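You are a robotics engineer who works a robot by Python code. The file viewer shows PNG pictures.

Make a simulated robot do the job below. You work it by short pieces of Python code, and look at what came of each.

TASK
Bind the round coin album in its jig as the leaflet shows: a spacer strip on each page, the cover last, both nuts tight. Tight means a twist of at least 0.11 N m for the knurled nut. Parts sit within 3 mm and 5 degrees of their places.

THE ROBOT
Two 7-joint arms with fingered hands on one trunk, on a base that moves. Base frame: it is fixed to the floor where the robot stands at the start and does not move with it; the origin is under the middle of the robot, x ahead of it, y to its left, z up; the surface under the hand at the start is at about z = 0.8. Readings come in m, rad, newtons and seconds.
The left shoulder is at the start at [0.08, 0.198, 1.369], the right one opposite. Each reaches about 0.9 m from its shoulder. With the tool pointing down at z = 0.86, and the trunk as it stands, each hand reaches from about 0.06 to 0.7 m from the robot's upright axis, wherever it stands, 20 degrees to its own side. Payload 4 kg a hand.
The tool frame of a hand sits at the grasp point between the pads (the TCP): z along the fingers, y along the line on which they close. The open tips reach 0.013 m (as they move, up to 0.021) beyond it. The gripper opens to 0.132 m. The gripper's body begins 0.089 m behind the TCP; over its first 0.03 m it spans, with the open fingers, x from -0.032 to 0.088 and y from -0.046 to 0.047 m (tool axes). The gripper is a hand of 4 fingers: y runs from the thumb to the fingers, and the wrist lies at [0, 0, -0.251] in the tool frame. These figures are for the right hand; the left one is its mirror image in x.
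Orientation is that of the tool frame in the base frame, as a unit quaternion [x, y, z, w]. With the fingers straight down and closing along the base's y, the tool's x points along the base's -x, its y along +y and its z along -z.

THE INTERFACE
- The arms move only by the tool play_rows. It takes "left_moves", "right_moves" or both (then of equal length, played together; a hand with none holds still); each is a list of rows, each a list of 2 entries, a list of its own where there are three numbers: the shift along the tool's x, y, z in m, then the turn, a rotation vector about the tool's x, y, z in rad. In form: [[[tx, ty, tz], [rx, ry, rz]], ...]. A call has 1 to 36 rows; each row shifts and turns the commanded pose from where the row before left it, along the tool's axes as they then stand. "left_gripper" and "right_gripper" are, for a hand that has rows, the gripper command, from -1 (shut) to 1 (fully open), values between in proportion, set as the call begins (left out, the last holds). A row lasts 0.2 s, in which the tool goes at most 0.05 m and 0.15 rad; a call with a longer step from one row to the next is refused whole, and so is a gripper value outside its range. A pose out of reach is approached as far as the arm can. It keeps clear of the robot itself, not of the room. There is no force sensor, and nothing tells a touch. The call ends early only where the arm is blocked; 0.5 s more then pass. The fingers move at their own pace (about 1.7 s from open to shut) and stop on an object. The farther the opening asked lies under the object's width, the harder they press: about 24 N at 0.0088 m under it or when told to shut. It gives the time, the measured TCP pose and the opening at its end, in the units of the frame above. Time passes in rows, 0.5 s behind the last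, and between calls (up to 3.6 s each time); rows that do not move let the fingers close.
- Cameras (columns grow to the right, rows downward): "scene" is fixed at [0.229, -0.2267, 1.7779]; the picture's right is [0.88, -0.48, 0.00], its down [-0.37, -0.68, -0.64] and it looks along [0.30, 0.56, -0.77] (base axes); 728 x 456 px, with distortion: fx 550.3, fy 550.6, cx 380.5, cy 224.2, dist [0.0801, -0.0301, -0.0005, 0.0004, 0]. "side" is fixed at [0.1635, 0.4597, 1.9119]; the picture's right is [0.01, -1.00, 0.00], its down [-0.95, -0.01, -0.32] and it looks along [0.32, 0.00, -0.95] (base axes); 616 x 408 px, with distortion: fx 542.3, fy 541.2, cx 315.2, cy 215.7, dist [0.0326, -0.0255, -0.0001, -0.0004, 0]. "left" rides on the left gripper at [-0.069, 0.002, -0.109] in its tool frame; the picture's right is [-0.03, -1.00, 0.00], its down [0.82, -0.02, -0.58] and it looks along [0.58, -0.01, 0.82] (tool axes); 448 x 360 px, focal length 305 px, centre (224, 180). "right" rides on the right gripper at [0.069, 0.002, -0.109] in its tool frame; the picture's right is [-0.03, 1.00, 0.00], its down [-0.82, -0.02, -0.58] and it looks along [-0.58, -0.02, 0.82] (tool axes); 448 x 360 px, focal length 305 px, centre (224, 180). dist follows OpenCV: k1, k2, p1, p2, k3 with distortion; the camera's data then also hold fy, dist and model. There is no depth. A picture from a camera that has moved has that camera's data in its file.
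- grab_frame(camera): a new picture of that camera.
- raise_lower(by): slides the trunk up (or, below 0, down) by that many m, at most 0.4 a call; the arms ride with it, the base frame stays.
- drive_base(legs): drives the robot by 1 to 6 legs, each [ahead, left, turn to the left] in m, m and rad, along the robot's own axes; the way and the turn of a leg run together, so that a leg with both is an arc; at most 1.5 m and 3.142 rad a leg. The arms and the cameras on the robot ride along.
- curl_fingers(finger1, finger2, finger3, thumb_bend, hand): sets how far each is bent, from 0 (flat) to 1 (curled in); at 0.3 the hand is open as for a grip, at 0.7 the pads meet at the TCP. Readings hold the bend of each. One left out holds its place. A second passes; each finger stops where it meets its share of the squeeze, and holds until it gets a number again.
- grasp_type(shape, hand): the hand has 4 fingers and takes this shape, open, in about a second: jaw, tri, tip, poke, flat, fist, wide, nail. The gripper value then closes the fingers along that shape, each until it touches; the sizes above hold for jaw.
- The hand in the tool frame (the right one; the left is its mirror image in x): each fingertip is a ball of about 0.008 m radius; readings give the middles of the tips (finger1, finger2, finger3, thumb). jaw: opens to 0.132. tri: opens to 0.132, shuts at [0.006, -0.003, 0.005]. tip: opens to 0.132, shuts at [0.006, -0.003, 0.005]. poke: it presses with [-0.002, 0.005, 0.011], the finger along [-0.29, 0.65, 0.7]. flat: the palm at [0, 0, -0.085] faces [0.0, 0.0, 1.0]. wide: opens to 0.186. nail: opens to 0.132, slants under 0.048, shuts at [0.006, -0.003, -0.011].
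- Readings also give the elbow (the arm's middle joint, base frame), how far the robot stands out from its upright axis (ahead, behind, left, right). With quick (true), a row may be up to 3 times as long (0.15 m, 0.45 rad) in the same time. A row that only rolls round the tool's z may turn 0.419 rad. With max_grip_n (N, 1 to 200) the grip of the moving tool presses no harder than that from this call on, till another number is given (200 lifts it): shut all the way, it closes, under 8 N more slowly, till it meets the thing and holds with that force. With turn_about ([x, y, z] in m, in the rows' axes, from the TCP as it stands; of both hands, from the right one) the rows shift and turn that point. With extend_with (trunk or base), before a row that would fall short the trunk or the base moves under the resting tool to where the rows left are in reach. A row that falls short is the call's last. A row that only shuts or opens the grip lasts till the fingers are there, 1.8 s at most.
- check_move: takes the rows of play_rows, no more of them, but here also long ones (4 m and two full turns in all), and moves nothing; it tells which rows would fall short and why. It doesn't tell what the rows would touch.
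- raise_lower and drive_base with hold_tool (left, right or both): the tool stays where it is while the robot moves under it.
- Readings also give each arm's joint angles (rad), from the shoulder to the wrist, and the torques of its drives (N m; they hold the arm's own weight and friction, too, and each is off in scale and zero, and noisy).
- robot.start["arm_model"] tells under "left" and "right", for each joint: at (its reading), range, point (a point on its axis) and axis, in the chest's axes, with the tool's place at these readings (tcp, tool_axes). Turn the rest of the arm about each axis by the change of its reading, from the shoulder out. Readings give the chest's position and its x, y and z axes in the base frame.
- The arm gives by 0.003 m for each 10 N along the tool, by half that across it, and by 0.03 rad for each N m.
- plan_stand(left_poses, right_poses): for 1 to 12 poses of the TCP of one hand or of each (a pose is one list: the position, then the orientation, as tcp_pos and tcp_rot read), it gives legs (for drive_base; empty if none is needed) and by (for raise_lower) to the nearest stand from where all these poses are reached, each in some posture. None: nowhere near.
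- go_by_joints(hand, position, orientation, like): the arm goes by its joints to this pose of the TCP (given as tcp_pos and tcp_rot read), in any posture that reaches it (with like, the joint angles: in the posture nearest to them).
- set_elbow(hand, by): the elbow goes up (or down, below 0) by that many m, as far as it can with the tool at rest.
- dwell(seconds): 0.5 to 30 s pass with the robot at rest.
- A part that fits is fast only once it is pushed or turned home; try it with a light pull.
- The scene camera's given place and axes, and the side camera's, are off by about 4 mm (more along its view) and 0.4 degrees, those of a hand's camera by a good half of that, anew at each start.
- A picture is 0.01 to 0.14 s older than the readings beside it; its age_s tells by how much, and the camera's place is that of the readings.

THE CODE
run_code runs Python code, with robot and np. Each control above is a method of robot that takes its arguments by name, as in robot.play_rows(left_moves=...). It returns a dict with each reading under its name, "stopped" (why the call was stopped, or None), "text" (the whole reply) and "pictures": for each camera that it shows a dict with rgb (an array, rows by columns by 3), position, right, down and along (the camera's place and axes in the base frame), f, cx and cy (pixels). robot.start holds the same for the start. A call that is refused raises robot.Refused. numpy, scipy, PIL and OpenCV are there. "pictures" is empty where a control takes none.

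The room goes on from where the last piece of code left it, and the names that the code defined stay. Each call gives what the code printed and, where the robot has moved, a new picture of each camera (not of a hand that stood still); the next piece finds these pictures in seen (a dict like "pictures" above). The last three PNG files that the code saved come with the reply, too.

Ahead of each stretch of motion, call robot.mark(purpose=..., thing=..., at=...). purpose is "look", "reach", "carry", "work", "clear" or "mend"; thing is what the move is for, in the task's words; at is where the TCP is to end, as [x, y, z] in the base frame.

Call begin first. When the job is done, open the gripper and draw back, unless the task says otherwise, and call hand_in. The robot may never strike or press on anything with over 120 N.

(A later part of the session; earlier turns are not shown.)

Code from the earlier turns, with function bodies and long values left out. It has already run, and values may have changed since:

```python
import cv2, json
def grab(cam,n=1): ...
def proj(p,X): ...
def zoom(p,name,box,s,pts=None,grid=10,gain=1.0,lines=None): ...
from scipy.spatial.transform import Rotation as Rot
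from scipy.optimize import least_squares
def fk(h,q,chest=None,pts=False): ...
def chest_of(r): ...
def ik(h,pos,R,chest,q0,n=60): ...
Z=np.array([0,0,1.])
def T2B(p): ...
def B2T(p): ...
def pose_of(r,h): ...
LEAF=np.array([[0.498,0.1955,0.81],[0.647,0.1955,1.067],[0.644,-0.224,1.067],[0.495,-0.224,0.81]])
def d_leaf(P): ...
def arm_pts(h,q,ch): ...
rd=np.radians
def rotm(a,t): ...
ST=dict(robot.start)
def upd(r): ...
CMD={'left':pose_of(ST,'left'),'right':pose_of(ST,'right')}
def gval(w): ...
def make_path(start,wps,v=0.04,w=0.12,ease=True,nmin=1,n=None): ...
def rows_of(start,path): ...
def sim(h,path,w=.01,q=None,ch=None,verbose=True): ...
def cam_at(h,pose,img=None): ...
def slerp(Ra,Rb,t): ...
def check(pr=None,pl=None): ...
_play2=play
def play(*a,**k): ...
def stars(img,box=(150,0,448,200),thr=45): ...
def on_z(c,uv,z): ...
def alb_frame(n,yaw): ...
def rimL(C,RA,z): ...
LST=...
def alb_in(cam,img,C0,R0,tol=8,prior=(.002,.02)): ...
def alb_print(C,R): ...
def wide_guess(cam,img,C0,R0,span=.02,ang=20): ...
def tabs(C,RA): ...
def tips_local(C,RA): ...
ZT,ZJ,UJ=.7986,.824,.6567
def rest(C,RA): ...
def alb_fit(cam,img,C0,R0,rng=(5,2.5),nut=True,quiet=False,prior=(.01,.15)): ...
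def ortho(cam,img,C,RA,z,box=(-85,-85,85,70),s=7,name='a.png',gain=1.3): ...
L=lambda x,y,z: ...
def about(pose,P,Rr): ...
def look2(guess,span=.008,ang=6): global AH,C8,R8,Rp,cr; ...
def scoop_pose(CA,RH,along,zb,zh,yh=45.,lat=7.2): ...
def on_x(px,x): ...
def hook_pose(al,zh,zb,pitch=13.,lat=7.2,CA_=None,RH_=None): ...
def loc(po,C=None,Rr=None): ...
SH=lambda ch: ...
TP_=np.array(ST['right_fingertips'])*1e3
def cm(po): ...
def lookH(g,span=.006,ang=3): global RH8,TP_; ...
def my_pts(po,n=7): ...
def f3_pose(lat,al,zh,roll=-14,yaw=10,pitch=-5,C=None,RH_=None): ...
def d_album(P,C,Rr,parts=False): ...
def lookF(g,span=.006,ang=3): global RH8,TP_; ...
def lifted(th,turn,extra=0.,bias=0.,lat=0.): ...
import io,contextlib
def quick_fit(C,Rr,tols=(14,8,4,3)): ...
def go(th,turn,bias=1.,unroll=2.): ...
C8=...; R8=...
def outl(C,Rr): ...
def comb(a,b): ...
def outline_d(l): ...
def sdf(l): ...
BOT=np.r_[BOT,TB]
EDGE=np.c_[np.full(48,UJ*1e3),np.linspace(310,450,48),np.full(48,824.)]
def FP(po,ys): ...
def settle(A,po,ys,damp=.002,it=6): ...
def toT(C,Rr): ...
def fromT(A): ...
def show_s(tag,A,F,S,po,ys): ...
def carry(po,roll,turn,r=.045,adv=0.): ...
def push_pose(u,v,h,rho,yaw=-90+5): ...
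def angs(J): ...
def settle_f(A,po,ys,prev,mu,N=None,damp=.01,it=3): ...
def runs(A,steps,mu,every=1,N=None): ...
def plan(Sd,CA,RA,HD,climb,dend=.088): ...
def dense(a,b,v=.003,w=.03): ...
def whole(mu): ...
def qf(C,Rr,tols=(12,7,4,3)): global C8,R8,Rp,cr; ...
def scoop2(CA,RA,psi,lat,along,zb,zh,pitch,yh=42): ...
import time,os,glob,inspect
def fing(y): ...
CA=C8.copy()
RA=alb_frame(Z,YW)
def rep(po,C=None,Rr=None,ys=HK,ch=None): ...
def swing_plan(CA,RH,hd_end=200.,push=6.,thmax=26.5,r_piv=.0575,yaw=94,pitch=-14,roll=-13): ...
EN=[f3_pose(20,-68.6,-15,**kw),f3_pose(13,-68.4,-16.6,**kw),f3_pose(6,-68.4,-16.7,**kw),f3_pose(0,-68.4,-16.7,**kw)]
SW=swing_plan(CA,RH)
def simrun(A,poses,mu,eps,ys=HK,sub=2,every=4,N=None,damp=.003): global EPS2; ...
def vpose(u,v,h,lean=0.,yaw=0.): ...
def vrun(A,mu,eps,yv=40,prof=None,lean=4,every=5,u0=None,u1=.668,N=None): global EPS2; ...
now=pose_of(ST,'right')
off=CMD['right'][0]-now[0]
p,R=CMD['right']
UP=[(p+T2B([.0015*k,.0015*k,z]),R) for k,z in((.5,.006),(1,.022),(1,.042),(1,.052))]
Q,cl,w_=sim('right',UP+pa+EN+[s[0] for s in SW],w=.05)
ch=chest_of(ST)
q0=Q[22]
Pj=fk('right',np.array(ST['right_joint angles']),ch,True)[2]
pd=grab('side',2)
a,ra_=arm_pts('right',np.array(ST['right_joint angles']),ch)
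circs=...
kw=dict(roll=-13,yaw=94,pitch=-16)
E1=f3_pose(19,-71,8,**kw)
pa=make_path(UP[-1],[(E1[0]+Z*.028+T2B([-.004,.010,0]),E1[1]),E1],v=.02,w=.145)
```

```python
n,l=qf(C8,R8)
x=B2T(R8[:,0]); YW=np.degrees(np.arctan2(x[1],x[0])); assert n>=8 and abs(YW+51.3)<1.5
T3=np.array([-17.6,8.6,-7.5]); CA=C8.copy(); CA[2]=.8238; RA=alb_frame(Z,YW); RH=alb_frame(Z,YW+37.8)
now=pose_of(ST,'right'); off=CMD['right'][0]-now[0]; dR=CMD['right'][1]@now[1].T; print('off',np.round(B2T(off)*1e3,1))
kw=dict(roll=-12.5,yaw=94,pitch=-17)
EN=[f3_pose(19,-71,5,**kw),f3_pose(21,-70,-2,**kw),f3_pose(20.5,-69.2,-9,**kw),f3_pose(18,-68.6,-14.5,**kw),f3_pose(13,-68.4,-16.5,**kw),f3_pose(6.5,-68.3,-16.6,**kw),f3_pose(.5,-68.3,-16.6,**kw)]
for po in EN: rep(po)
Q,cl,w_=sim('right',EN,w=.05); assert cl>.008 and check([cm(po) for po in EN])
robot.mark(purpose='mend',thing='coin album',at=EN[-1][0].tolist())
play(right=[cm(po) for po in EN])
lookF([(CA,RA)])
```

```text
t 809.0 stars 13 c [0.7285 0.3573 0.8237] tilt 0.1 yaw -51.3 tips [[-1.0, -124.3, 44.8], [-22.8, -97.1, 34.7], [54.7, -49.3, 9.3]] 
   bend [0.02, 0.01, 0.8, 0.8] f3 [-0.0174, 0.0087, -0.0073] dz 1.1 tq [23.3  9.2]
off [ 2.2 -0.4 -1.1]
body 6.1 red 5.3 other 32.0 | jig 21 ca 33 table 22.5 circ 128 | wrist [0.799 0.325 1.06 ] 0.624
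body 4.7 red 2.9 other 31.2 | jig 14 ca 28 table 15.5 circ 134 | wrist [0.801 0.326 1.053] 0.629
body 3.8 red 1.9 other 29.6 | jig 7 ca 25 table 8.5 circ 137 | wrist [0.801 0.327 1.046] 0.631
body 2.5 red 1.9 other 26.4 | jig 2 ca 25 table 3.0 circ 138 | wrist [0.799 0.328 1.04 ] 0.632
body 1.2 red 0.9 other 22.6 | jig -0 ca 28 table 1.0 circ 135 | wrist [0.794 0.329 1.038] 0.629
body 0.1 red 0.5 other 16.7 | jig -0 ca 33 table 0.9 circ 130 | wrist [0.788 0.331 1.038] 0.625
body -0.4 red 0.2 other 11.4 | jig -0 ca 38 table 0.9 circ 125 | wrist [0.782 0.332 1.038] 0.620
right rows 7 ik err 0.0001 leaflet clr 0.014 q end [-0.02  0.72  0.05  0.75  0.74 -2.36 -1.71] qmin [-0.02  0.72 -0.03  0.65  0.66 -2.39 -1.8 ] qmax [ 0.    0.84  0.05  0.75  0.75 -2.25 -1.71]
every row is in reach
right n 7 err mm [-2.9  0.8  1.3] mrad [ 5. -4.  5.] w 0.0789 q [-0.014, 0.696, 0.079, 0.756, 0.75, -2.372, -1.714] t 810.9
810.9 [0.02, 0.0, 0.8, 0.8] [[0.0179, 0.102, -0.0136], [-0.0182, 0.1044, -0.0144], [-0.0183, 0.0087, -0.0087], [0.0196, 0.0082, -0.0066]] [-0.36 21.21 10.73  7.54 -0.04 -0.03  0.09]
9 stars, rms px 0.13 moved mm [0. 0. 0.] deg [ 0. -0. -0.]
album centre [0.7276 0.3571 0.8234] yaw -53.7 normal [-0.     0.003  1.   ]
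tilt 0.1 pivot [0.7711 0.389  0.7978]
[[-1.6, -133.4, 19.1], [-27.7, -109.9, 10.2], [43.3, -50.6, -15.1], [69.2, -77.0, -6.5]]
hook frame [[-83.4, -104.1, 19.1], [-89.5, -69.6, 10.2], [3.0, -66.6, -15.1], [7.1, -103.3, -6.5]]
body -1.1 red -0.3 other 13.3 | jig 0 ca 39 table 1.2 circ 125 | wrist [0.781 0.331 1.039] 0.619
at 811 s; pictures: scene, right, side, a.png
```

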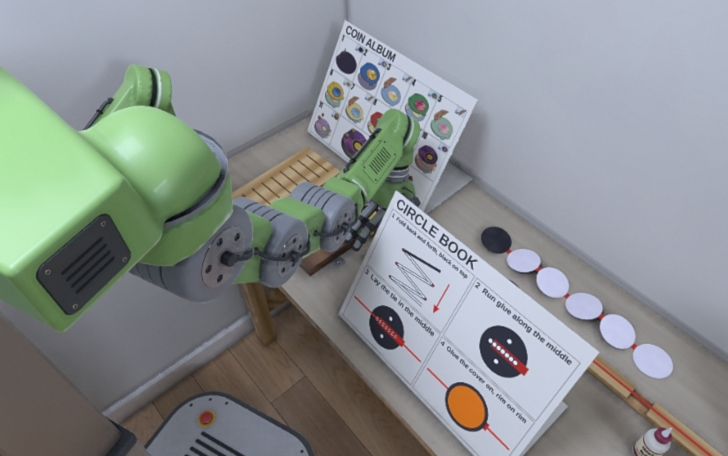

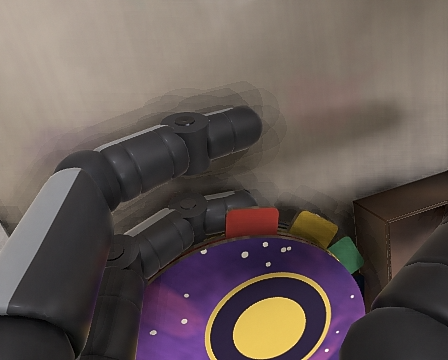

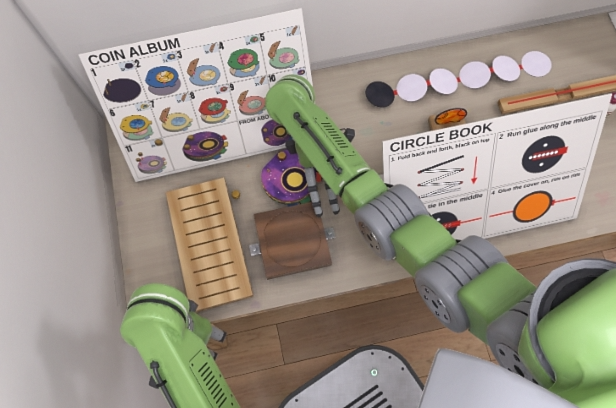

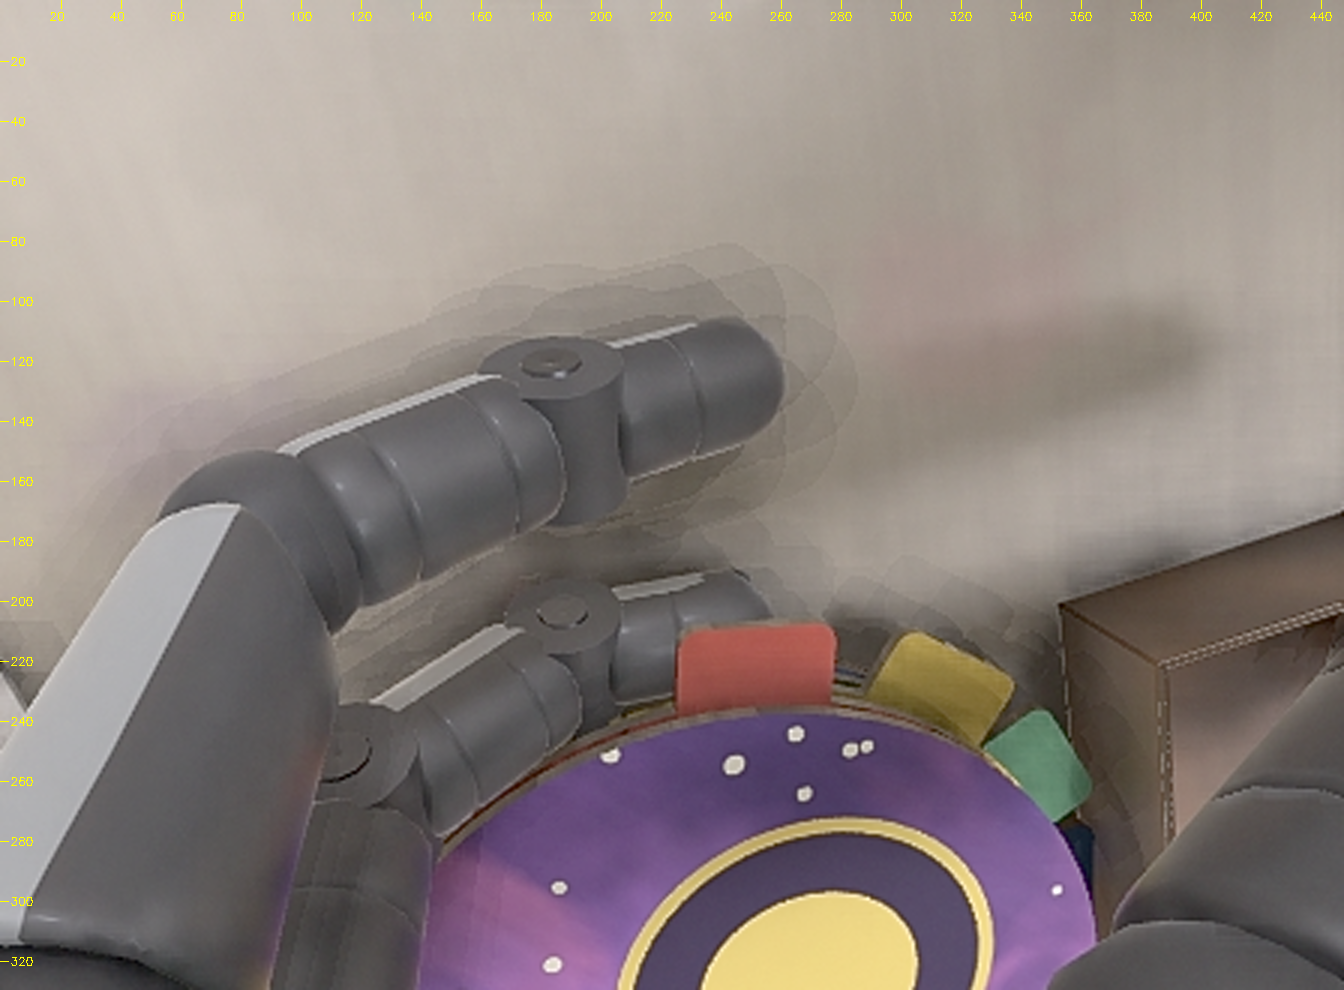

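```python
x=B2T(R8[:,0]); YW=np.degrees(np.arctan2(x[1],x[0])); CA=C8.copy(); CA[2]=.8238; RA=alb_frame(Z,YW); RH=alb_frame(Z,YW+37.8)
now=pose_of(ST,'right'); off=CMD['right'][0]-now[0]; dR=CMD['right'][1]@now[1].T; print('off',np.round(B2T(off)*1e3,1))
b0=RH.T@(now[0]+now[1]@T3*1e-3-CA)*1e3; print('ball',np.round(b0,1))
def swing_plan(CA,RH,b,hd_end=199.,push=6.,thmax=26.5,r_piv=.0575,yaw=96,pitch=-17,roll=-12.5):
    PV=CA+RH@np.array([0,r_piv,-.0255]); AX=-RH[:,0]; hd0=np.degrees(np.arctan2(*B2T(-RH[:,1])[1::-1]))%360; tn=hd0-hd_end
    K=[(.3,0),(2,0),(6,0),(12,0),(18.5,0),(24,1),(thmax,6)]+[(thmax,t) for t in np.linspace(6,tn-8,6)[1:]]+[(thmax-2.5,tn-2),(20,tn),(16,tn),(13.3,tn)]
    sh=np.interp(np.arange(len(K)),[0,2,6,len(K)-4,len(K)-1],[0,.5,.5+.33*push,.5+push,.5+push]); out=[]; d=np.zeros(3); prev=0
    for (th,turn),s in zip(K,sh):
        d=d+rotm(Z,rd(-turn))@RH[:,1]*(s-prev)*1e-3; prev=s
        Rr=rotm(Z,rd(-turn))@rotm(AX,rd(th)); C=PV+d+Rr@(CA-PV); ball=C+Rr@RH@np.array(b)*1e-3
        R=rotm(Z,rd(-turn))@f3_pose(0,0,0,roll=roll+min(th,10)*.15,yaw=yaw-3*turn/tn,pitch=pitch+min(th,20)*.3+4*turn/tn,C=CA,RH_=RH)[1]
        out.append(((ball-R@T3*1e-3,R),(C,Rr@RH@rotm(Z,rd(-37.8)))))
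    return out
SW=swing_plan(CA,RH,[-.5,b0[1]-.5,-15.8])
for po,A in SW[::2]+[SW[-1]]: print('under %.1f'%(-rest(*A)[1]*1e3),np.round(B2T(A[0]),3),end=' '); rep(po,*A)
SWc=[cm(s[0]) for s in SW]; print(np.round([[np.linalg.norm(a),np.linalg.norm(b)] for a,b in rows_of(CMD['right'],SWc)],3).T)
A,N=simrun(toT(CA,RA),[(p-RH[:,1]*.001,R) for p,R in [now]+[s[0] for s in SW]],(.3,.6),.15,every=4)
def after_land(start,C,RAl):
    o=-(RAl@rotm(Z,rd(37.8)))[:,1]*[1,1,0]; o/=np.linalg.norm(o); p,R=start
    W1=[(p+o*.006+Z*.0005,R),(p+o*.014+Z*.004,R),(p+o*.016+Z*.018,R),(p+o*.012+Z*.040,R)]
    c=B2T(C); V0=vpose(c[0]+.056,c[1]+.002,.018,5); Vh=(V0[0]+Z*.05,V0[1]); Vm=(V0[0]+Z*.064+T2B([-.055,-.004,0]),V0[1])
    return W1,make_path(W1[-1],[cm(Vm),cm(Vh)],v=.022,w=.1),[cm((V0[0]+Z*z,V0[1])) for z in(.034,.016,.005,0)],V0
Cl,Rl=fromT(A); W1,W2,W3,V0=after_land(SWc[-1],Cl,Rl); print(len(W2))
for po in W1: rep(po,Cl,Rl)
for po in W2+W3: rep((po[0]-off,po[1]),Cl,Rl,ys=[40]*4)
sim('right',SWc+W1+W2+W3,w=.064); check(SWc+W1+W2+W3)
```

```text
off [ 2.9 -0.8 -1.3]
ball [  3.2 -67.6 -16.3]
under -22.7 [0.728 0.357 0.824] body -0.9 red -0.8 other 10.3 | jig 1 ca 43 table 2.3 circ 121 | wrist [0.777 0.332 1.039] 0.616
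under -14.4 [0.729 0.36  0.83 ] body -0.9 red -1.1 other 10.3 | jig 12 ca 49 table 14.8 circ 114 | wrist [0.773 0.328 1.054] 0.605
under 1000.0 [0.731 0.369 0.841] body -0.5 red -1.7 other 10.3 | jig 38 ca 61 table 41.1 circ 103 | wrist [0.771 0.322 1.084] 0.589
under 13.8 [0.729 0.378 0.847] body -0.3 red -1.8 other 10.3 | jig 53 ca 76 table 56.8 circ 85 | wrist [0.763 0.325 1.1  ] 0.577
under 4.6 [0.72  0.384 0.847] body -0.3 red -1.7 other 10.4 | jig 37 ca 103 table 56.8 circ 57 | wrist [0.735 0.319 1.1  ] 0.551
under 9.2 [0.713 0.394 0.847] body -0.2 red -1.6 other 10.4 | jig 31 ca 130 table 56.8 circ 68 | wrist [0.705 0.323 1.101] 0.526
under 8.5 [0.708 0.402 0.845] body -0.2 red -1.5 other 10.4 | jig 27 ca 149 table 52.0 circ 90 | wrist [0.677 0.333 1.096] 0.509
under -3.7 [0.701 0.402 0.839] body -0.3 red -1.4 other 10.3 | jig 11 ca 150 table 36.0 circ 88 | wrist [0.671 0.335 1.08 ] 0.512
under -7.6 [0.7   0.401 0.836] body -0.3 red -1.4 other 10.3 | jig 5 ca 148 table 30.4 circ 89 | wrist [0.672 0.335 1.074] 0.516
[[0.004 0.004 0.009 0.013 0.014 0.012 0.012 0.018 0.018 0.018 0.018 0.018 0.015 0.01  0.008 0.006]
 [0.012 0.01  0.023 0.033 0.034 0.021 0.092 0.152 0.152 0.152 0.152 0.152 0.111 0.037 0.021 0.014]]
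4 c [730.2 363.6 835.6] tilt 12.2 hd 252 yaw -53 ball [ -1.  -68.4 -16.5] F [0.  0.  1.6 0. ] tab/jig [1.7 0. ]
8 c [724.1 379.7 847.4] tilt 27.0 hd 237 yaw -66 ball [  0.8 -67.7 -16.9] F [0.  0.  1.7 0. ] tab/jig [2.2 0. ]
12 c [709.4 399.1 847.3] tilt 26.9 hd 203 yaw -100 ball [  4.  -67.3 -16.4] F [0.  0.  1.8 0. ] tab/jig [2.2 0. ]
16 c [700.7 401.4 838.4] tilt 15.3 hd 180 yaw -111 ball [  5.2 -68.7 -19.5] F [0. 0. 0. 0.] tab/jig [1.4 1.6]
10
body 3.1 red 3.9 other 18.5 | jig 4 ca 150 table 29.5 circ 87 | wrist [0.67  0.334 1.073] 0.514
body 11.7 red 4.8 other 21.7 | jig 8 ca 159 table 33.0 circ 84 | wrist [0.663 0.331 1.077] 0.505
body 17.1 red 4.9 other 22.9 | jig 22 ca 167 table 47.0 circ 85 | wrist [0.661 0.331 1.091] 0.497
body 23.2 red 18.0 other 32.0 | jig 44 ca 174 table 69.0 circ 92 | wrist [0.665 0.332 1.113] 0.491
body 21.8 red 21.4 other 19.7 | jig 28 ca 160 table 53.4 circ 100 | wrist [0.664 0.339 1.119] 0.491
body 15.3 red 28.5 other 24.6 | jig 36 ca 149 table 61.0 circ 114 | wrist [0.67  0.35  1.127] 0.498
body 19.8 red 32.2 other 28.8 | jig 44 ca 137 table 66.7 circ 128 | wrist [0.675 0.362 1.133] 0.505
body 22.7 red 35.3 other 31.9 | jig 47 ca 125 table 70.9 circ 140 | wrist [0.681 0.373 1.136] 0.514
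body 25.6 red 39.6 other 30.4 | jig 51 ca 112 table 73.5 circ 152 | wrist [0.687 0.384 1.138] 0.524
body 30.5 red 48.2 other 30.6 | jig 58 ca 98 table 74.1 circ 163 | wrist [0.694 0.395 1.138] 0.534
body 34.5 red 60.7 other 30.3 | jig 69 ca 83 table 73.5 circ 172 | wrist [0.706 0.402 1.137] 0.548
body 35.9 red 75.4 other 24.4 | jig 81 ca 65 table 69.7 circ 179 | wrist [0.725 0.404 1.133] 0.565
body 34.9 red 91.4 other 23.2 | jig 93 ca 45 table 63.4 circ 185 | wrist [0.744 0.405 1.127] 0.583
body 34.0 red 99.9 other 23.5 | jig 101 ca 35 table 59.9 circ 188 | wrist [0.753 0.405 1.123] 0.592
body 19.2 red 98.1 other 11.7 | jig 95 ca 28 table 43.9 circ 185 | wrist [0.753 0.405 1.107] 0.598
body 5.4 red 97.3 other 8.5 | jig 92 ca 19 table 25.9 circ 182 | wrist [0.753 0.405 1.089] 0.604
body 4.2 red 97.0 other 9.2 | jig 91 ca 14 table 14.9 circ 182 | wrist [0.753 0.405 1.078] 0.608
body 5.2 red 96.9 other 9.4 | jig 90 ca 11 table 9.9 circ 181 | wrist [0.753 0.405 1.073] 0.610
right rows 34 ik err 0.0002 leaflet clr 0.020 q end [-0.16  0.66  0.25  0.67  0.53 -1.83 -0.49] qmin [-0.2  -0.05  0.07  0.67  0.53 -2.69 -1.7 ] qmax [-0.01  0.72  0.94  1.    1.29 -1.83 -0.24]
every row is in reach
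at 815 s; pictures: scene, side
```

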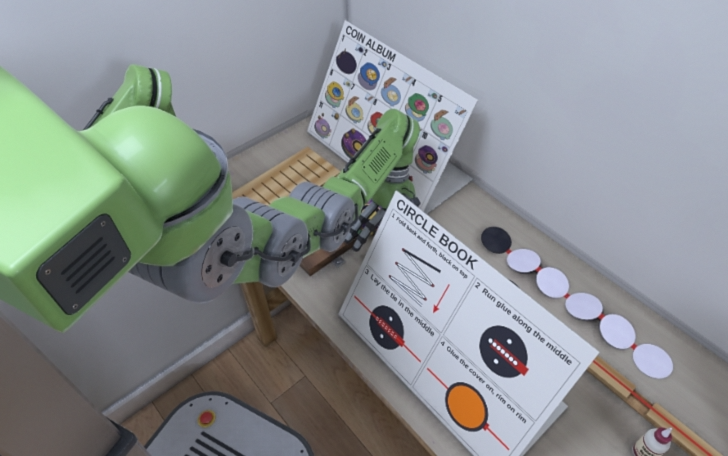

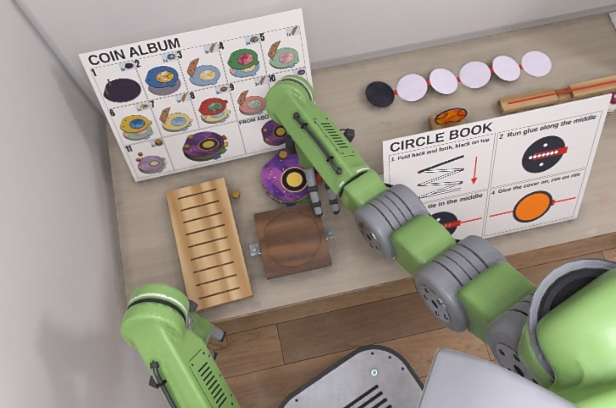

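```python
src_=inspect.getsource(swing_plan).replace('np.linspace(6,tn-8,6)','np.linspace(6,tn-9.2,6)').replace('(thmax-2.5,tn-2)','(thmax-3,tn-2.3)'); exec(src_)
SW=swing_plan(CA,RH,[-.5,b0[1]-.4,-15.8],hd_end=199.5,push=6.,thmax=27.3); SWc=[cm(s[0]) for s in SW]
mx=max(np.linalg.norm(b) for a,b in rows_of(CMD['right'],SWc)); print(mx); assert mx<.1495
Cp=CA.copy(); n,l=qf(C8,R8); assert np.linalg.norm((C8-Cp)[:2])<.0015
robot.mark(purpose='mend',thing='coin album',at=SWc[-1][0].tolist())
play(right=SWc)
F1=grab('right',1); po1=pose_of(ST,'right'); best=None
for du,dv,dy in((0,0,0),(.004,0,0),(0,-.005,5),(.004,-.005,5),(0,.004,-5)):
    C,Rr=Cl+T2B([du,dv,0]),Rl@rotm(Z,rd(dy)); cr=cam_at('right',po1)
    with contextlib.redirect_stdout(io.StringIO()):
        C,Rr=wide_guess(cr,F1,C,Rr,span=.006,ang=6)
        for tol in(10,6,3): C,Rr=alb_in(cr,F1,C,Rr,tol=tol,prior=(.005,.15))
    S=stars(F1); n=int((np.linalg.norm(proj(cr,C+LST@Rr.T)[:,None]-S[None],axis=2).min(1)<.7).sum())
    if best is None or n>best[0]: best=(n,C,Rr)
    if n>=9: break
n,C8,R8=best; tilt=np.degrees(np.arccos(R8[2,2])); print('stars',n,'tilt %.1f'%tilt,ST['time']); alb_print(C8,R8); l=tips_local(C8,R8); print('rest',rest(C8,R8)[:2])
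zoom(F1,'a.png',(0,0,448,360),2,grid=20,gain=1.5,lines=[proj(cr,rimL(C8,R8,0))])
if n>=7 and 12.5<tilt<18.5 and B2T(C8)[0]<.711 and abs(rest(C8,R8)[1])<.003:
    W1,W2,W3,V0=after_land(CMD['right'],C8,R8)
    robot.mark(purpose='mend',thing='coin album',at=V0[0].tolist())
    play(right=W1); play(right=W2+W3,rg=gval(.064),max_grip_n=30); print(ST['right_fingertips'],np.round(ST['right_joint torques'],1))
    F2=grab('right',1); po2=pose_of(ST,'right'); D2=grab('side',1)
```

```text
0.14550034325345856
t 810.9 stars 9 c [0.7272 0.357  0.8236] tilt 0.2 yaw -57.8 tips [[7.9, -132.6, 19.2], [-19.7, -111.1, 10.1], [47.0, -47.0, -14.9]] 
   bend [0.02, 0.0, 0.8, 0.8] f3 [-0.0183, 0.0087, -0.0087] dz 1.3 tq [21.2  7.5]
right n 16 err mm [-2.5  0.6 -2.1] mrad [-2. -8. -5.] w 0.0783 q [-0.108, 0.023, 0.763, 0.935, 1.08, -2.356, -0.564] t 822.2
stars 3 tilt 18.9 822.2
album centre [0.7023 0.3916 0.8404] yaw -105.7 normal [0.319 0.056 0.946]
[[-17.4, -142.6, -18.5], [-39.9, -115.8, -13.4], [31.2, -54.9, -28.4], [52.3, -83.5, -36.1]]
rest (np.float64(0.0017193110770608033), np.float64(-0.0023122658230662063))
at 822 s; pictures: scene, right, side, a.png
```

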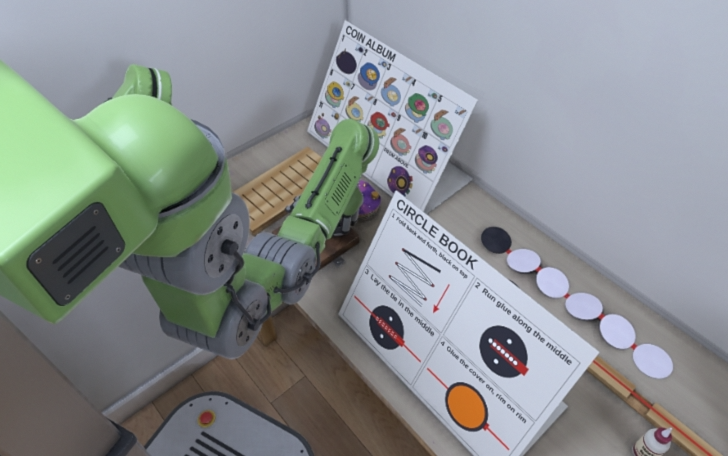

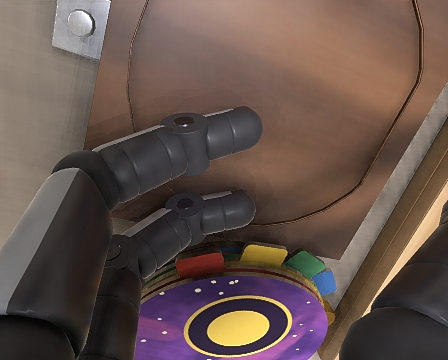

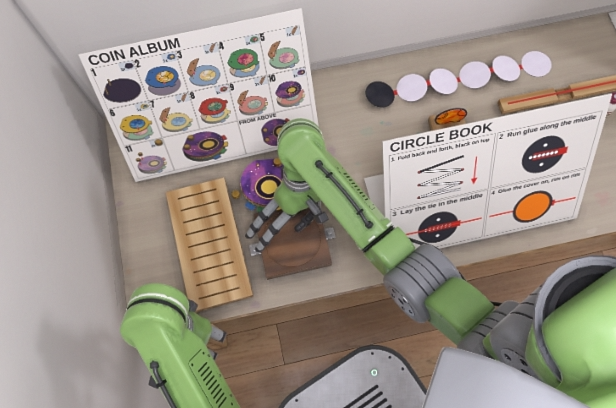

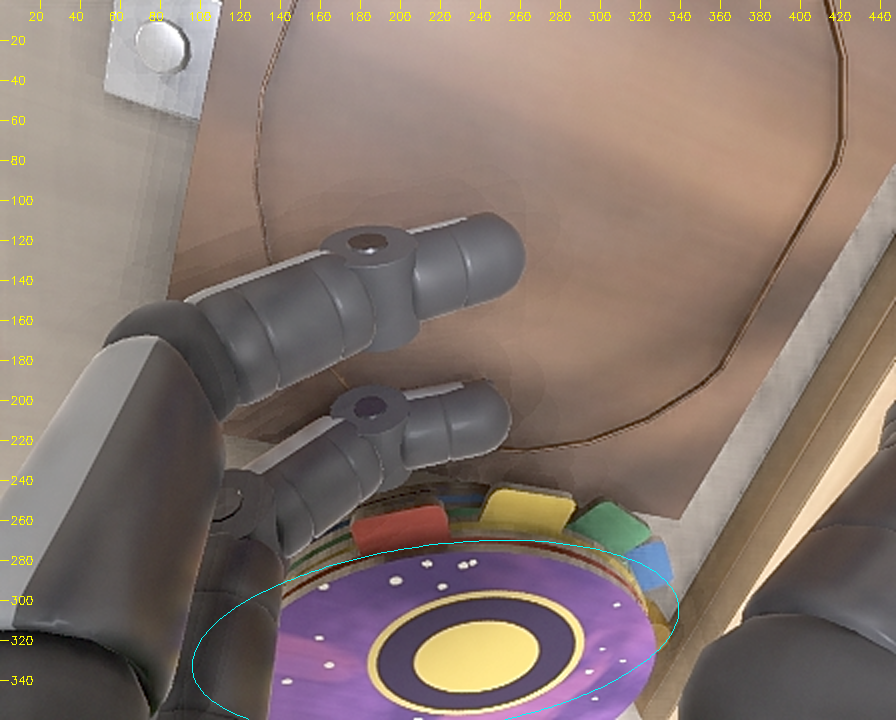

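```python
cr=cam_at('right',po1)
def rfit(img,cam,guesses,span=.01,ang=9):
    S=stars(img); out=[]
    for C,Rr in guesses:
        with contextlib.redirect_stdout(io.StringIO()):
            try:
                C,Rr=wide_guess(cam,img,C,Rr,span=span,ang=ang)
                for tol in(10,6,3): C,Rr=alb_in(cam,img,C,Rr,tol=tol,prior=(.005,.15))
            except Exception as e: continue
        out.append((int((np.linalg.norm(proj(cam,C+LST@Rr.T)[:,None]-S[None],axis=2).min(1)<.7).sum()),C,Rr))
    return max(out,key=lambda o:o[0])
G_=[(T2B([u,v,z]),rotm(T2B([0,1,0]),rd(t))@alb_frame(Z,y)) for u,z,t in((.72,.8241,0),(.712,.836,13.5)) for v in(.395,.41) for y in(-105,-120)]
s2=dict(seen['right']); s2['avg']=s2['rgb'].astype(np.float32)
for im in(F1,s2):
    n,C8,R8=rfit(im,cr,G_); print(n,len(stars(im)),'tilt %.1f'%np.degrees(np.arccos(R8[2,2]))); alb_print(C8,R8); print(rest(C8,R8)[:2]); tips_local(C8,R8)
zoom(s2,'a.png',(100,180,400,360),4,grid=20,gain=1.5,lines=[proj(cr,rimL(C8,R8,0)),proj(cr,np.array([T2B([UJ,v,ZJ]) for v in(.309,.4505)]))])
zoom(seen['side'],'b.png',(210,130,350,290),6,grid=20)
```

```text
4 9 tilt 11.8
album centre [0.7223 0.4019 0.8281] yaw -96.7 normal [0.195 0.063 0.979]
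(np.float64(0.007760165019275789), np.float64(0.0006949045766829753))
[[-26.9, -159.4, 6.4], [-44.7, -128.9, 7.4], [35.6, -82.8, -12.9], [51.8, -115.2, -16.3]]
4 9 tilt 11.8
album centre [0.7223 0.402  0.8281] yaw -96.8 normal [0.194 0.063 0.979]
(np.float64(0.007775655439735685), np.float64(0.0007230707283434334))
[[-26.9, -159.5, 6.4], [-44.6, -129.0, 7.5], [35.7, -82.9, -12.8], [51.8, -115.2, -16.3]]
at 822 s; pictures: a.png, b.png
```

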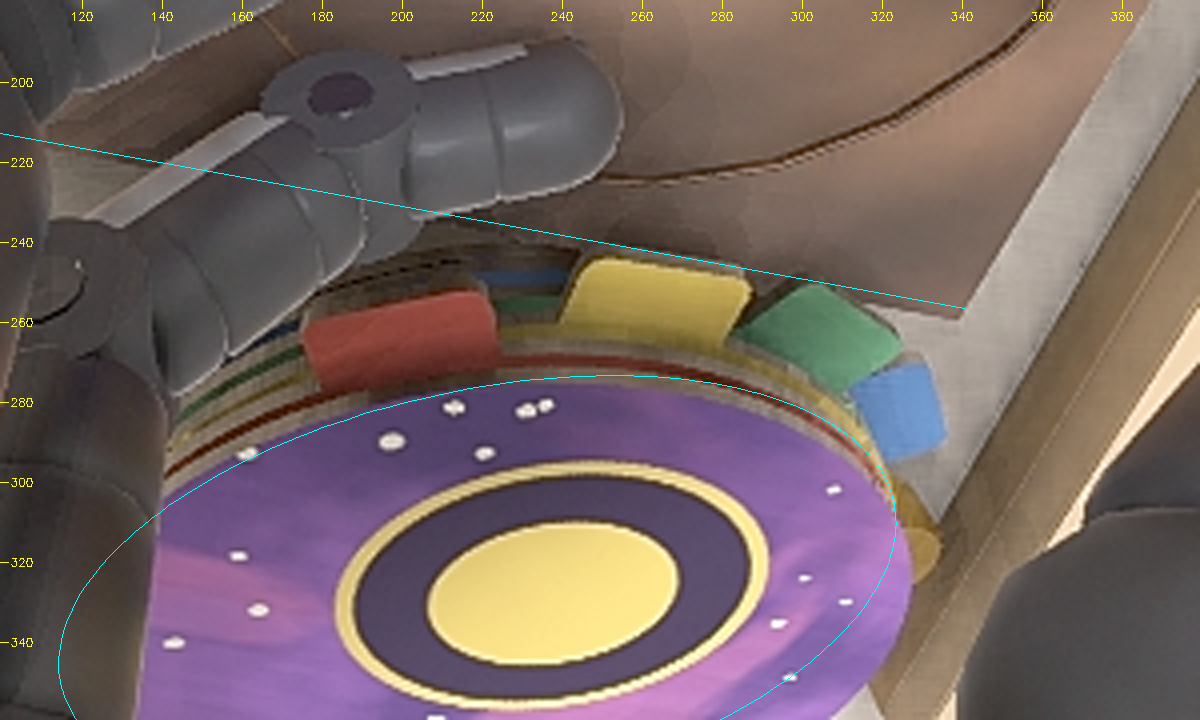

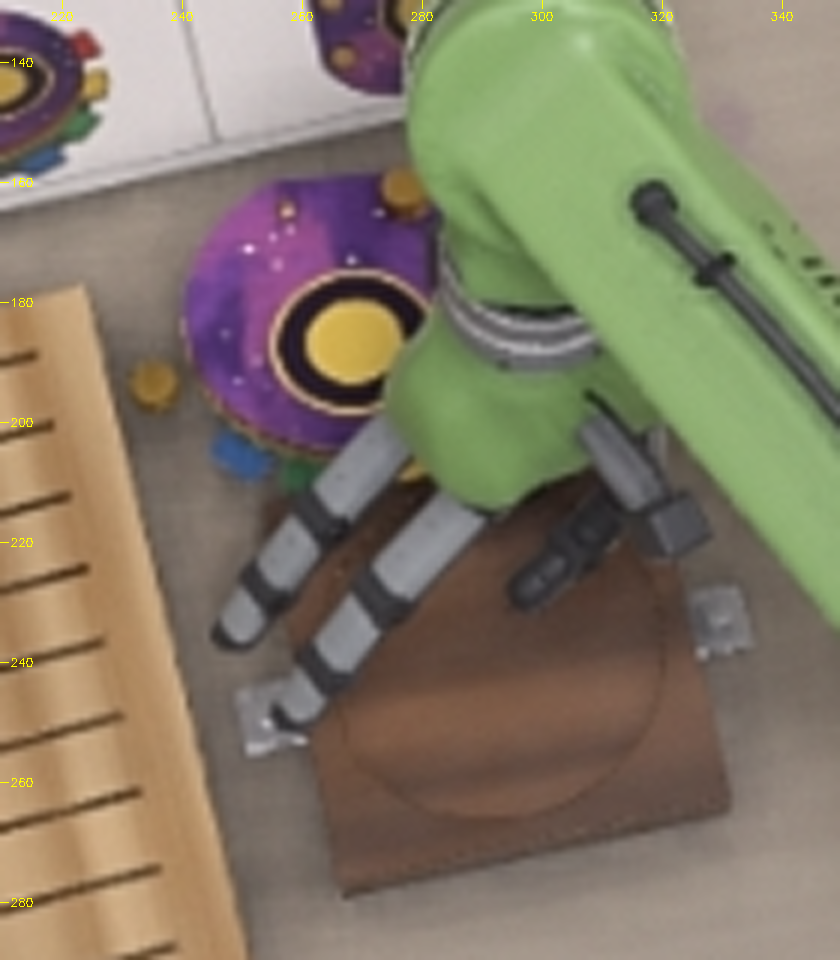

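```python
Sm_=np.array([(161.3,292.8),(197.2,289.6),(213,281.2),(231,282),(235.8,280.8),(220.8,292.6),(159,318.2),(164.2,331.8),(143,340),(308,301.8),(300.6,323.7),(310.8,329.8),(294,335.2),(296.8,348.7)])
best=[]
for u,z,t in((.722,.8241,0),(.718,.834,11),(.712,.837,14)):
  for v in(.40,.41):
    for y in(-92,-98,-104):
        C0,R0=T2B([u,v,z]),rotm(T2B([0,1,0]),rd(t))@alb_frame(Z,y)
        C0=on_z(cr,(238.2,327.5),z)
        def f(x):
            c,r=C0+x[:3],Rot.from_rotvec(x[3:]).as_matrix()@R0; P=proj(cr,c+LST@r.T); D=np.linalg.norm(P[:,None]-Sm_[None],axis=2); i=D.argmin(0)
            return np.r_[(P[i]-Sm_).ravel(),(proj(cr,c)[0]-[238.2,327])*.5]
        s=least_squares(f,np.zeros(6),x_scale=[.001]*3+[.02]*3,loss='soft_l1'); best.append((s.cost,C0+s.x[:3],Rot.from_rotvec(s.x[3:]).as_matrix()@R0))
best.sort(key=lambda b:b[0]); print([round(b[0],1) for b in best]); _,C8,R8=best[0]
alb_print(C8,R8); print('tilt %.1f'%np.degrees(np.arccos(R8[2,2])),rest(C8,R8)[:2]); tips_local(C8,R8)
C8,R8=alb_fit(cr,F1,C8,R8,rng=(3,2),nut=False); alb_print(C8,R8); print('tilt %.1f'%np.degrees(np.arccos(R8[2,2])),rest(C8,R8)[:2])
Tb=B2T(tabs(C8,R8)); print(np.round(Tb[::max(1,len(Tb)//24)],4)); Bm=B2T(rimL(C8,R8,-.0255)); print('bottom rim nearest',np.round(Bm[Bm[:,0].argmin()],4),'lowest',np.round(Bm[Bm[:,2].argmin()],4))
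zoom(s2,'a.png',(100,180,400,360),4,grid=20,gain=1.8,lines=[proj(cr,rimL(C8,R8,0)),proj(cr,rimL(C8,R8,-.0255)),proj(cr,np.array([T2B([UJ,v,ZJ]) for v in(.309,.4505)]))],pts=proj(cr,tabs(C8,R8)))
zoom(s2,'b.png',(150,210,350,310),7,grid=20,gain=2.2)
```

```text
[np.float64(81.9), np.float64(81.9), np.float64(81.9), np.float64(81.9), np.float64(81.9), np.float64(81.9), np.float64(96.4), np.float64(96.4), np.float64(117.5), np.float64(117.5), np.float64(122.6), np.float64(122.6), np.float64(122.6), np.float64(122.6), np.float64(124.6), np.float64(124.6), np.float64(162.9), np.float64(162.9)]
album centre [0.7241 0.4022 0.8308] yaw -98.4 normal [ 0.153 -0.026  0.988]
tilt 8.9 (np.float64(0.0014110686077999368), np.float64(-0.000296516767385957))
[[-25.1, -160.9, 5.8], [-43.2, -130.6, 4.2], [38.2, -84.0, -9.9], [54.9, -116.2, -10.8]]
210 edges 0 on nut 8 stars, rms px 0.13
album centre [0.7242 0.4021 0.8311] yaw -98.1 normal [ 0.158 -0.025  0.987]
tilt 9.2 (np.float64(0.0014391664410067229), np.float64(-0.0009260655818135177))
[[0.6813 0.462  0.8168]
 [0.6659 0.4477 0.8189]
 [0.6604 0.4383 0.8247]
 [0.6526 0.4186 0.8254]
 [0.6518 0.4074 0.8304]
 [0.6533 0.3863 0.8296]
 [0.6579 0.3743 0.8338]
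 [0.668  0.3572 0.8317]]
bottom rim nearest [0.6609 0.402  0.8154] lowest [0.7695 0.37   0.7972]
at 822 s; pictures: a.png, b.png
```

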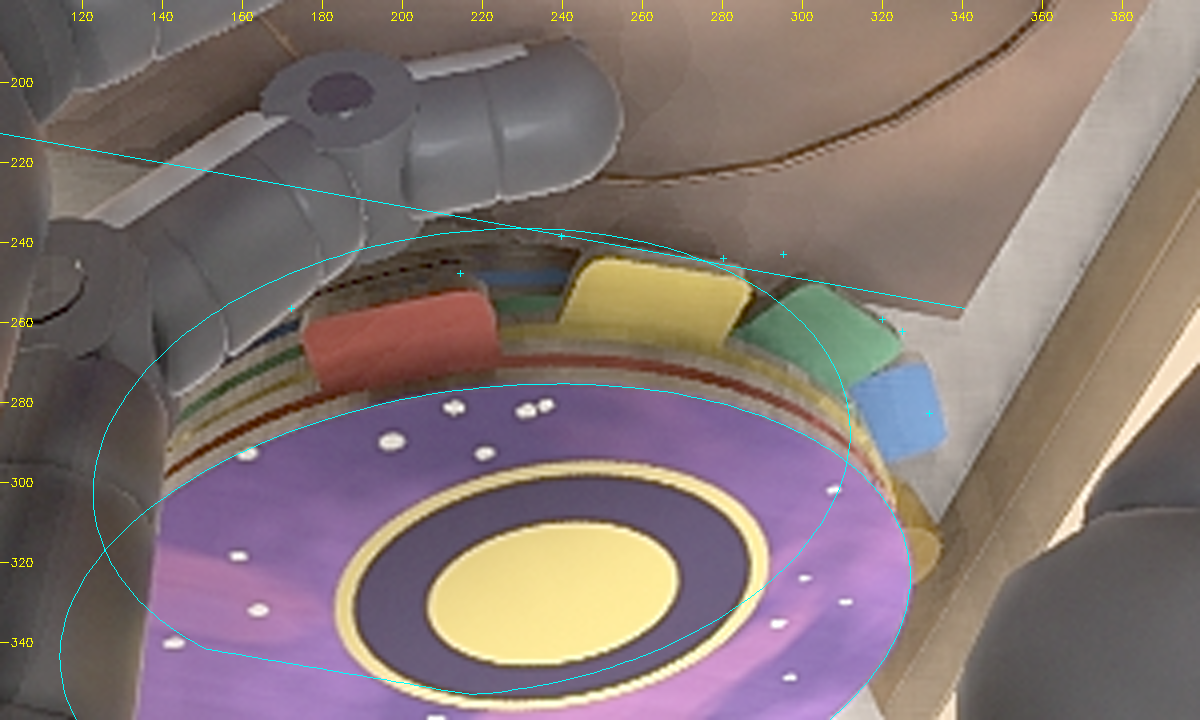

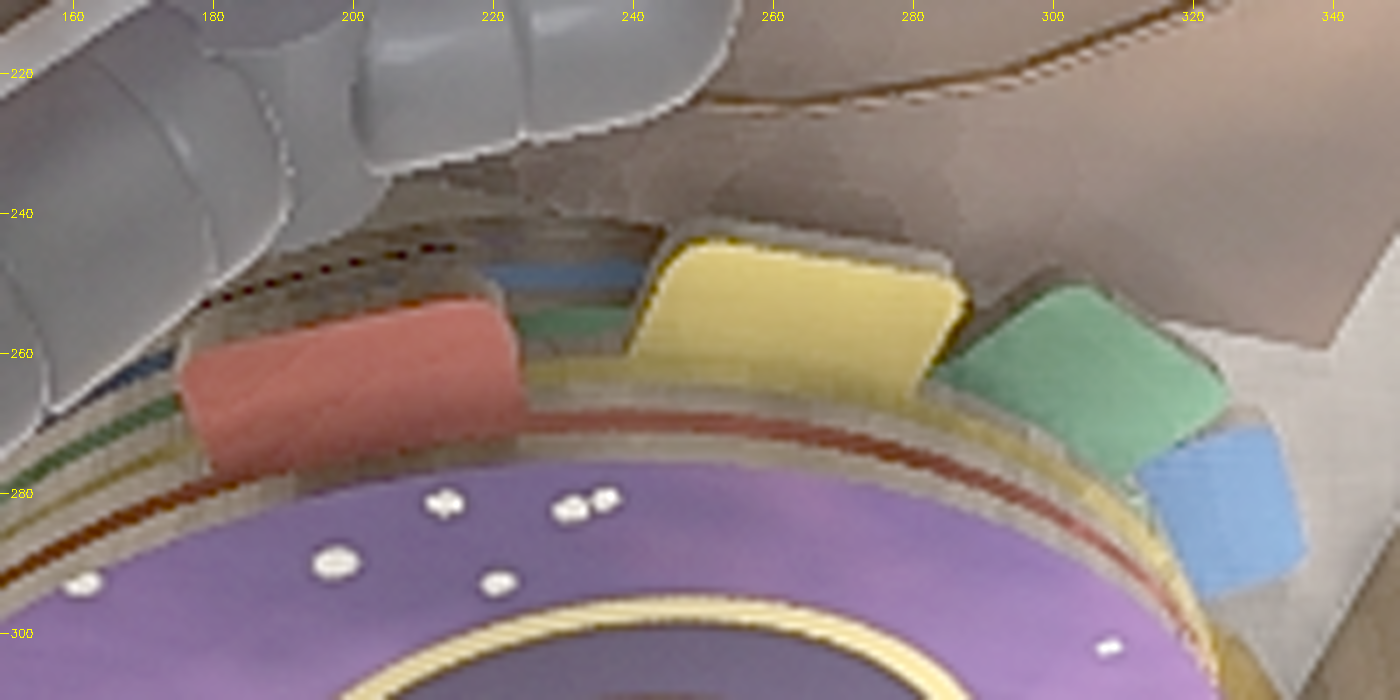

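```python
Cq,Rq_=C8.copy(),R8.copy()
r=robot.grab_frame(camera='right'); F2=dict(r['pictures']['right']); F2['avg']=F2['rgb'].astype(np.float32); print(r.get('time'),r['text'][:80])
n,C8,R8=rfit(F2,cr,[(Cq,Rq_),(Cq+T2B([.003,0,-.002]),rotm(T2B([0,1,0]),rd(6))@alb_frame(Z,-98)),(T2B([.732,.402,.8241]),alb_frame(Z,-98))],span=.005,ang=4)
C8,R8=alb_fit(cr,F2,C8,R8,rng=(4,2),nut=False); alb_print(C8,R8); print(n,'tilt %.1f'%np.degrees(np.arccos(R8[2,2])),'moved',np.round(B2T(C8-Cq)*1e3,2))
zoom(F2,'a.png',(100,180,400,360),4,grid=20,gain=1.8,lines=[proj(cr,rimL(C8,R8,0))])
```

```text
None taken
210 edges 0 on nut 8 stars, rms px 0.13
album centre [0.7242 0.4021 0.8311] yaw -98.1 normal [ 0.158 -0.025  0.987]
8 tilt 9.2 moved [ 0.01  0.   -0.01]
at 822 s; pictures: a.png
```

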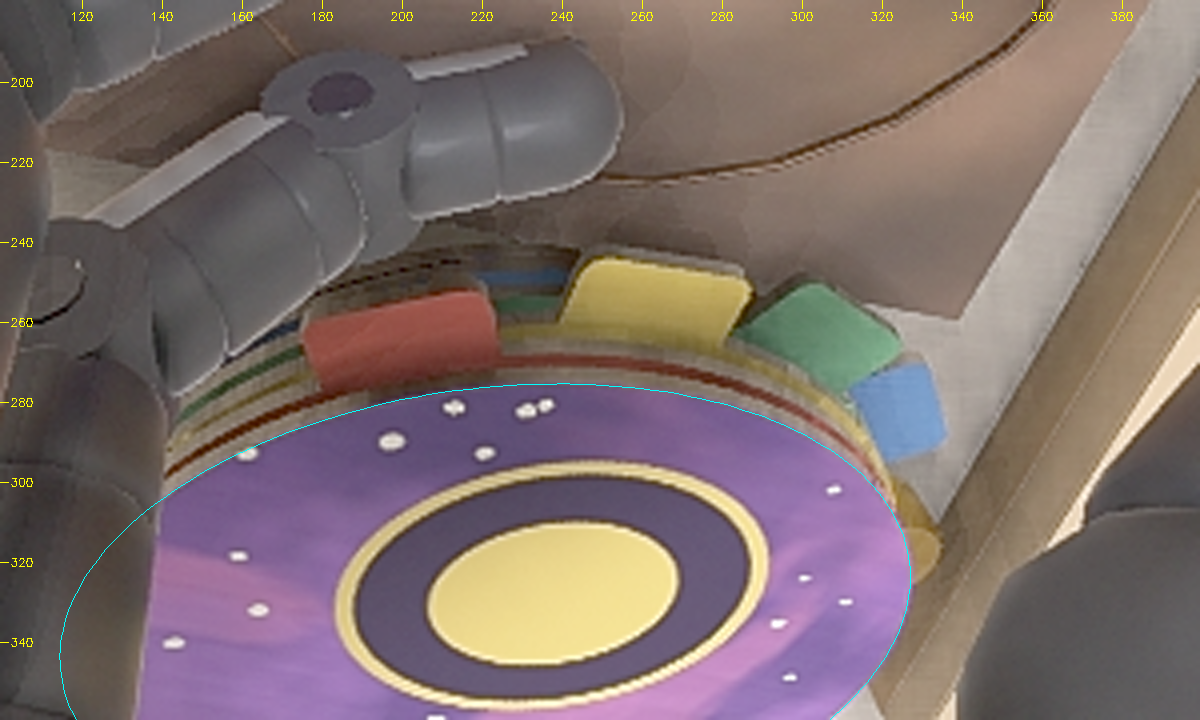

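```python
Cq,Rq_=C8.copy(),R8.copy()
upd(robot.dwell(seconds=.5)); F3=grab('right',2); print(ST['time'])
C8,R8=alb_fit(cr,F3,C8,R8,rng=(4,2),nut=False); alb_print(C8,R8); print('tilt %.2f'%np.degrees(np.arccos(R8[2,2])),'moved',np.round(B2T(C8-Cq)*1e3,3),np.round(np.degrees(Rot.from_matrix(R8@Rq_.T).as_rotvec()),3))
print(np.round(B2T(pose_of(ST,'right')[0]-po1[0])*1e3,2))
for nm,px in(('jig corner',(339.2,259.3)),):
    print(nm,np.round(B2T(on_z(cr,px,ZJ)),4))
S0,S1=stars(F2),stars(F3); D=np.linalg.norm(S0[:,None]-S1[None],axis=2); print(np.round(S1[D.argmin(1)]-S0,2).tolist())
a0,a1=[np.float32(f['avg'].mean(2)) for f in(F2,F3)]; print('jig shift px',cv2.phaseCorrelate(a0[0:100,30:160].copy(),a1[0:100,30:160].copy()))
```

```text
822.7
211 edges 0 on nut 8 stars, rms px 0.13
album centre [0.7244 0.4021 0.8308] yaw -98.1 normal [ 0.158 -0.025  0.987]
tilt 9.22 moved [ 0.144 -0.038 -0.292] [-0.032  0.01  -0.046]
[0.  0.  0.3]
jig corner [0.6587 0.4505 0.824 ]
[[-0.08, -0.18], [-0.19, -0.23], [-0.08, -0.3], [-0.17, -0.23], [-0.19, -0.25], [-0.2, -0.09], [-0.08, -0.23], [-0.5, -0.29], [-0.1, -0.45]]
jig shift px ((0.7313414931513762, 0.1827881728207572), 0.9905325874046043)
at 823 s; pictures: scene, side
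```

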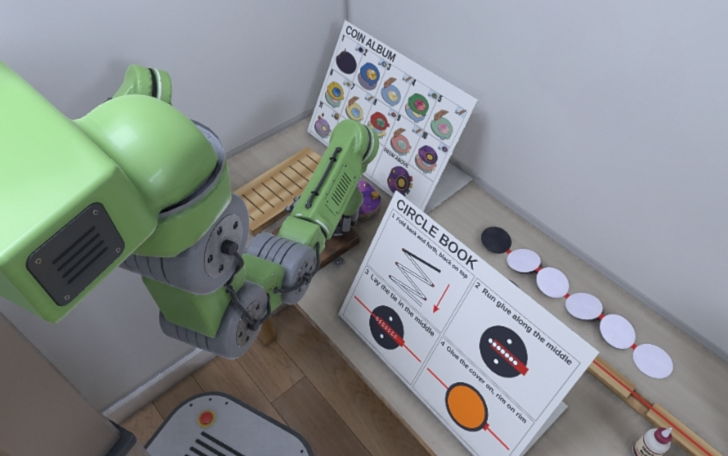

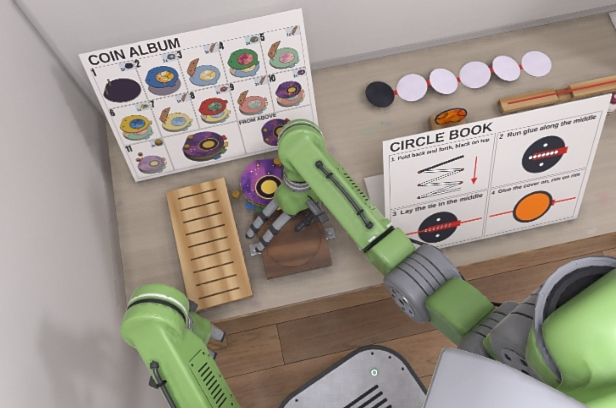

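```python
po1=pose_of(ST,'right'); cr=cam_at('right',po1); F3=grab('right',6)
C8,R8=alb_fit(cr,F3,C8,R8,rng=(3,2),nut=False); alb_print(C8,R8)
ortho(cr,F3,C8,R8,-20.4,box=(-70,-80,-10,-25),s=14,name='a.png',gain=1.5)
ortho(cr,F3,C8,R8,-5.1,box=(10,-80,70,-25),s=14,name='b.png',gain=1.8)
for nm,px,z in(('jig corner',(339.2,259.3),ZJ),('jig edge',(315,255.6),ZJ),('jig edge2',(112,217.5),ZJ),('nut1 top',(324.5,311.5),.8106),('rack top edge',(440,188),.83),('rack top edge',(335,352),.83),('rack foot',(445,146),ZT),('rack foot',(342,298),ZT)):
    print(nm,np.round(B2T(on_z(cr,px,z)),4))
zoom(F3,'c.png',(290,130,448,360),4,grid=10,gain=1.3)
print(np.round(BOT[-24:],1).tolist(),np.round(EDGE[[0,-1]],1))
```

```text
211 edges 0 on nut 8 stars, rms px 0.13
album centre [0.7244 0.4021 0.8313] yaw -98.1 normal [ 0.156 -0.025  0.987]
jig corner [0.659  0.4509 0.824 ]
jig edge [0.6593 0.435  0.824 ]
jig edge2 [0.6582 0.3273 0.824 ]
nut1 top [0.7116 0.4762 0.8106]
rack top edge [0.6027 0.4779 0.83  ]
rack top edge [0.7259 0.4811 0.83  ]
rack foot [0.5843 0.502  0.7986]
rack foot [0.7085 0.4967 0.7986]
[[50.6, -31.6, -25.5], [51.7, -29.9, -25.5], [52.7, -28.0, -25.5], [53.7, -26.2, -25.5], [54.5, -24.3, -25.5], [55.4, -22.4, -25.5], [56.1, -20.4, -25.5], [56.8, -18.4, -25.5], [57.4, -16.5, -25.5], [57.9, -14.4, -25.5], [58.4, -12.4, -25.5], [58.8, -10.4, -25.5], [59.1, -8.3, -25.5], [59.4, -6.2, -25.5], [59.6, -4.2, -25.5], [59.7, -2.1, -25.5], [-53.2, -48.8, -22.9], [-37.8, -61.5, -22.9], [-26.4, -67.2, -17.8], [-7.0, -71.9, -17.8], [5.3, -72.0, -12.7], [24.9, -67.8, -12.7], [35.9, -62.6, -7.6], [51.7, -50.4, -7.6]] [[656.7 310.  824. ]
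 [656.7 450.  824. ]]
at 823 s; pictures: a.png, b.png, c.png
```

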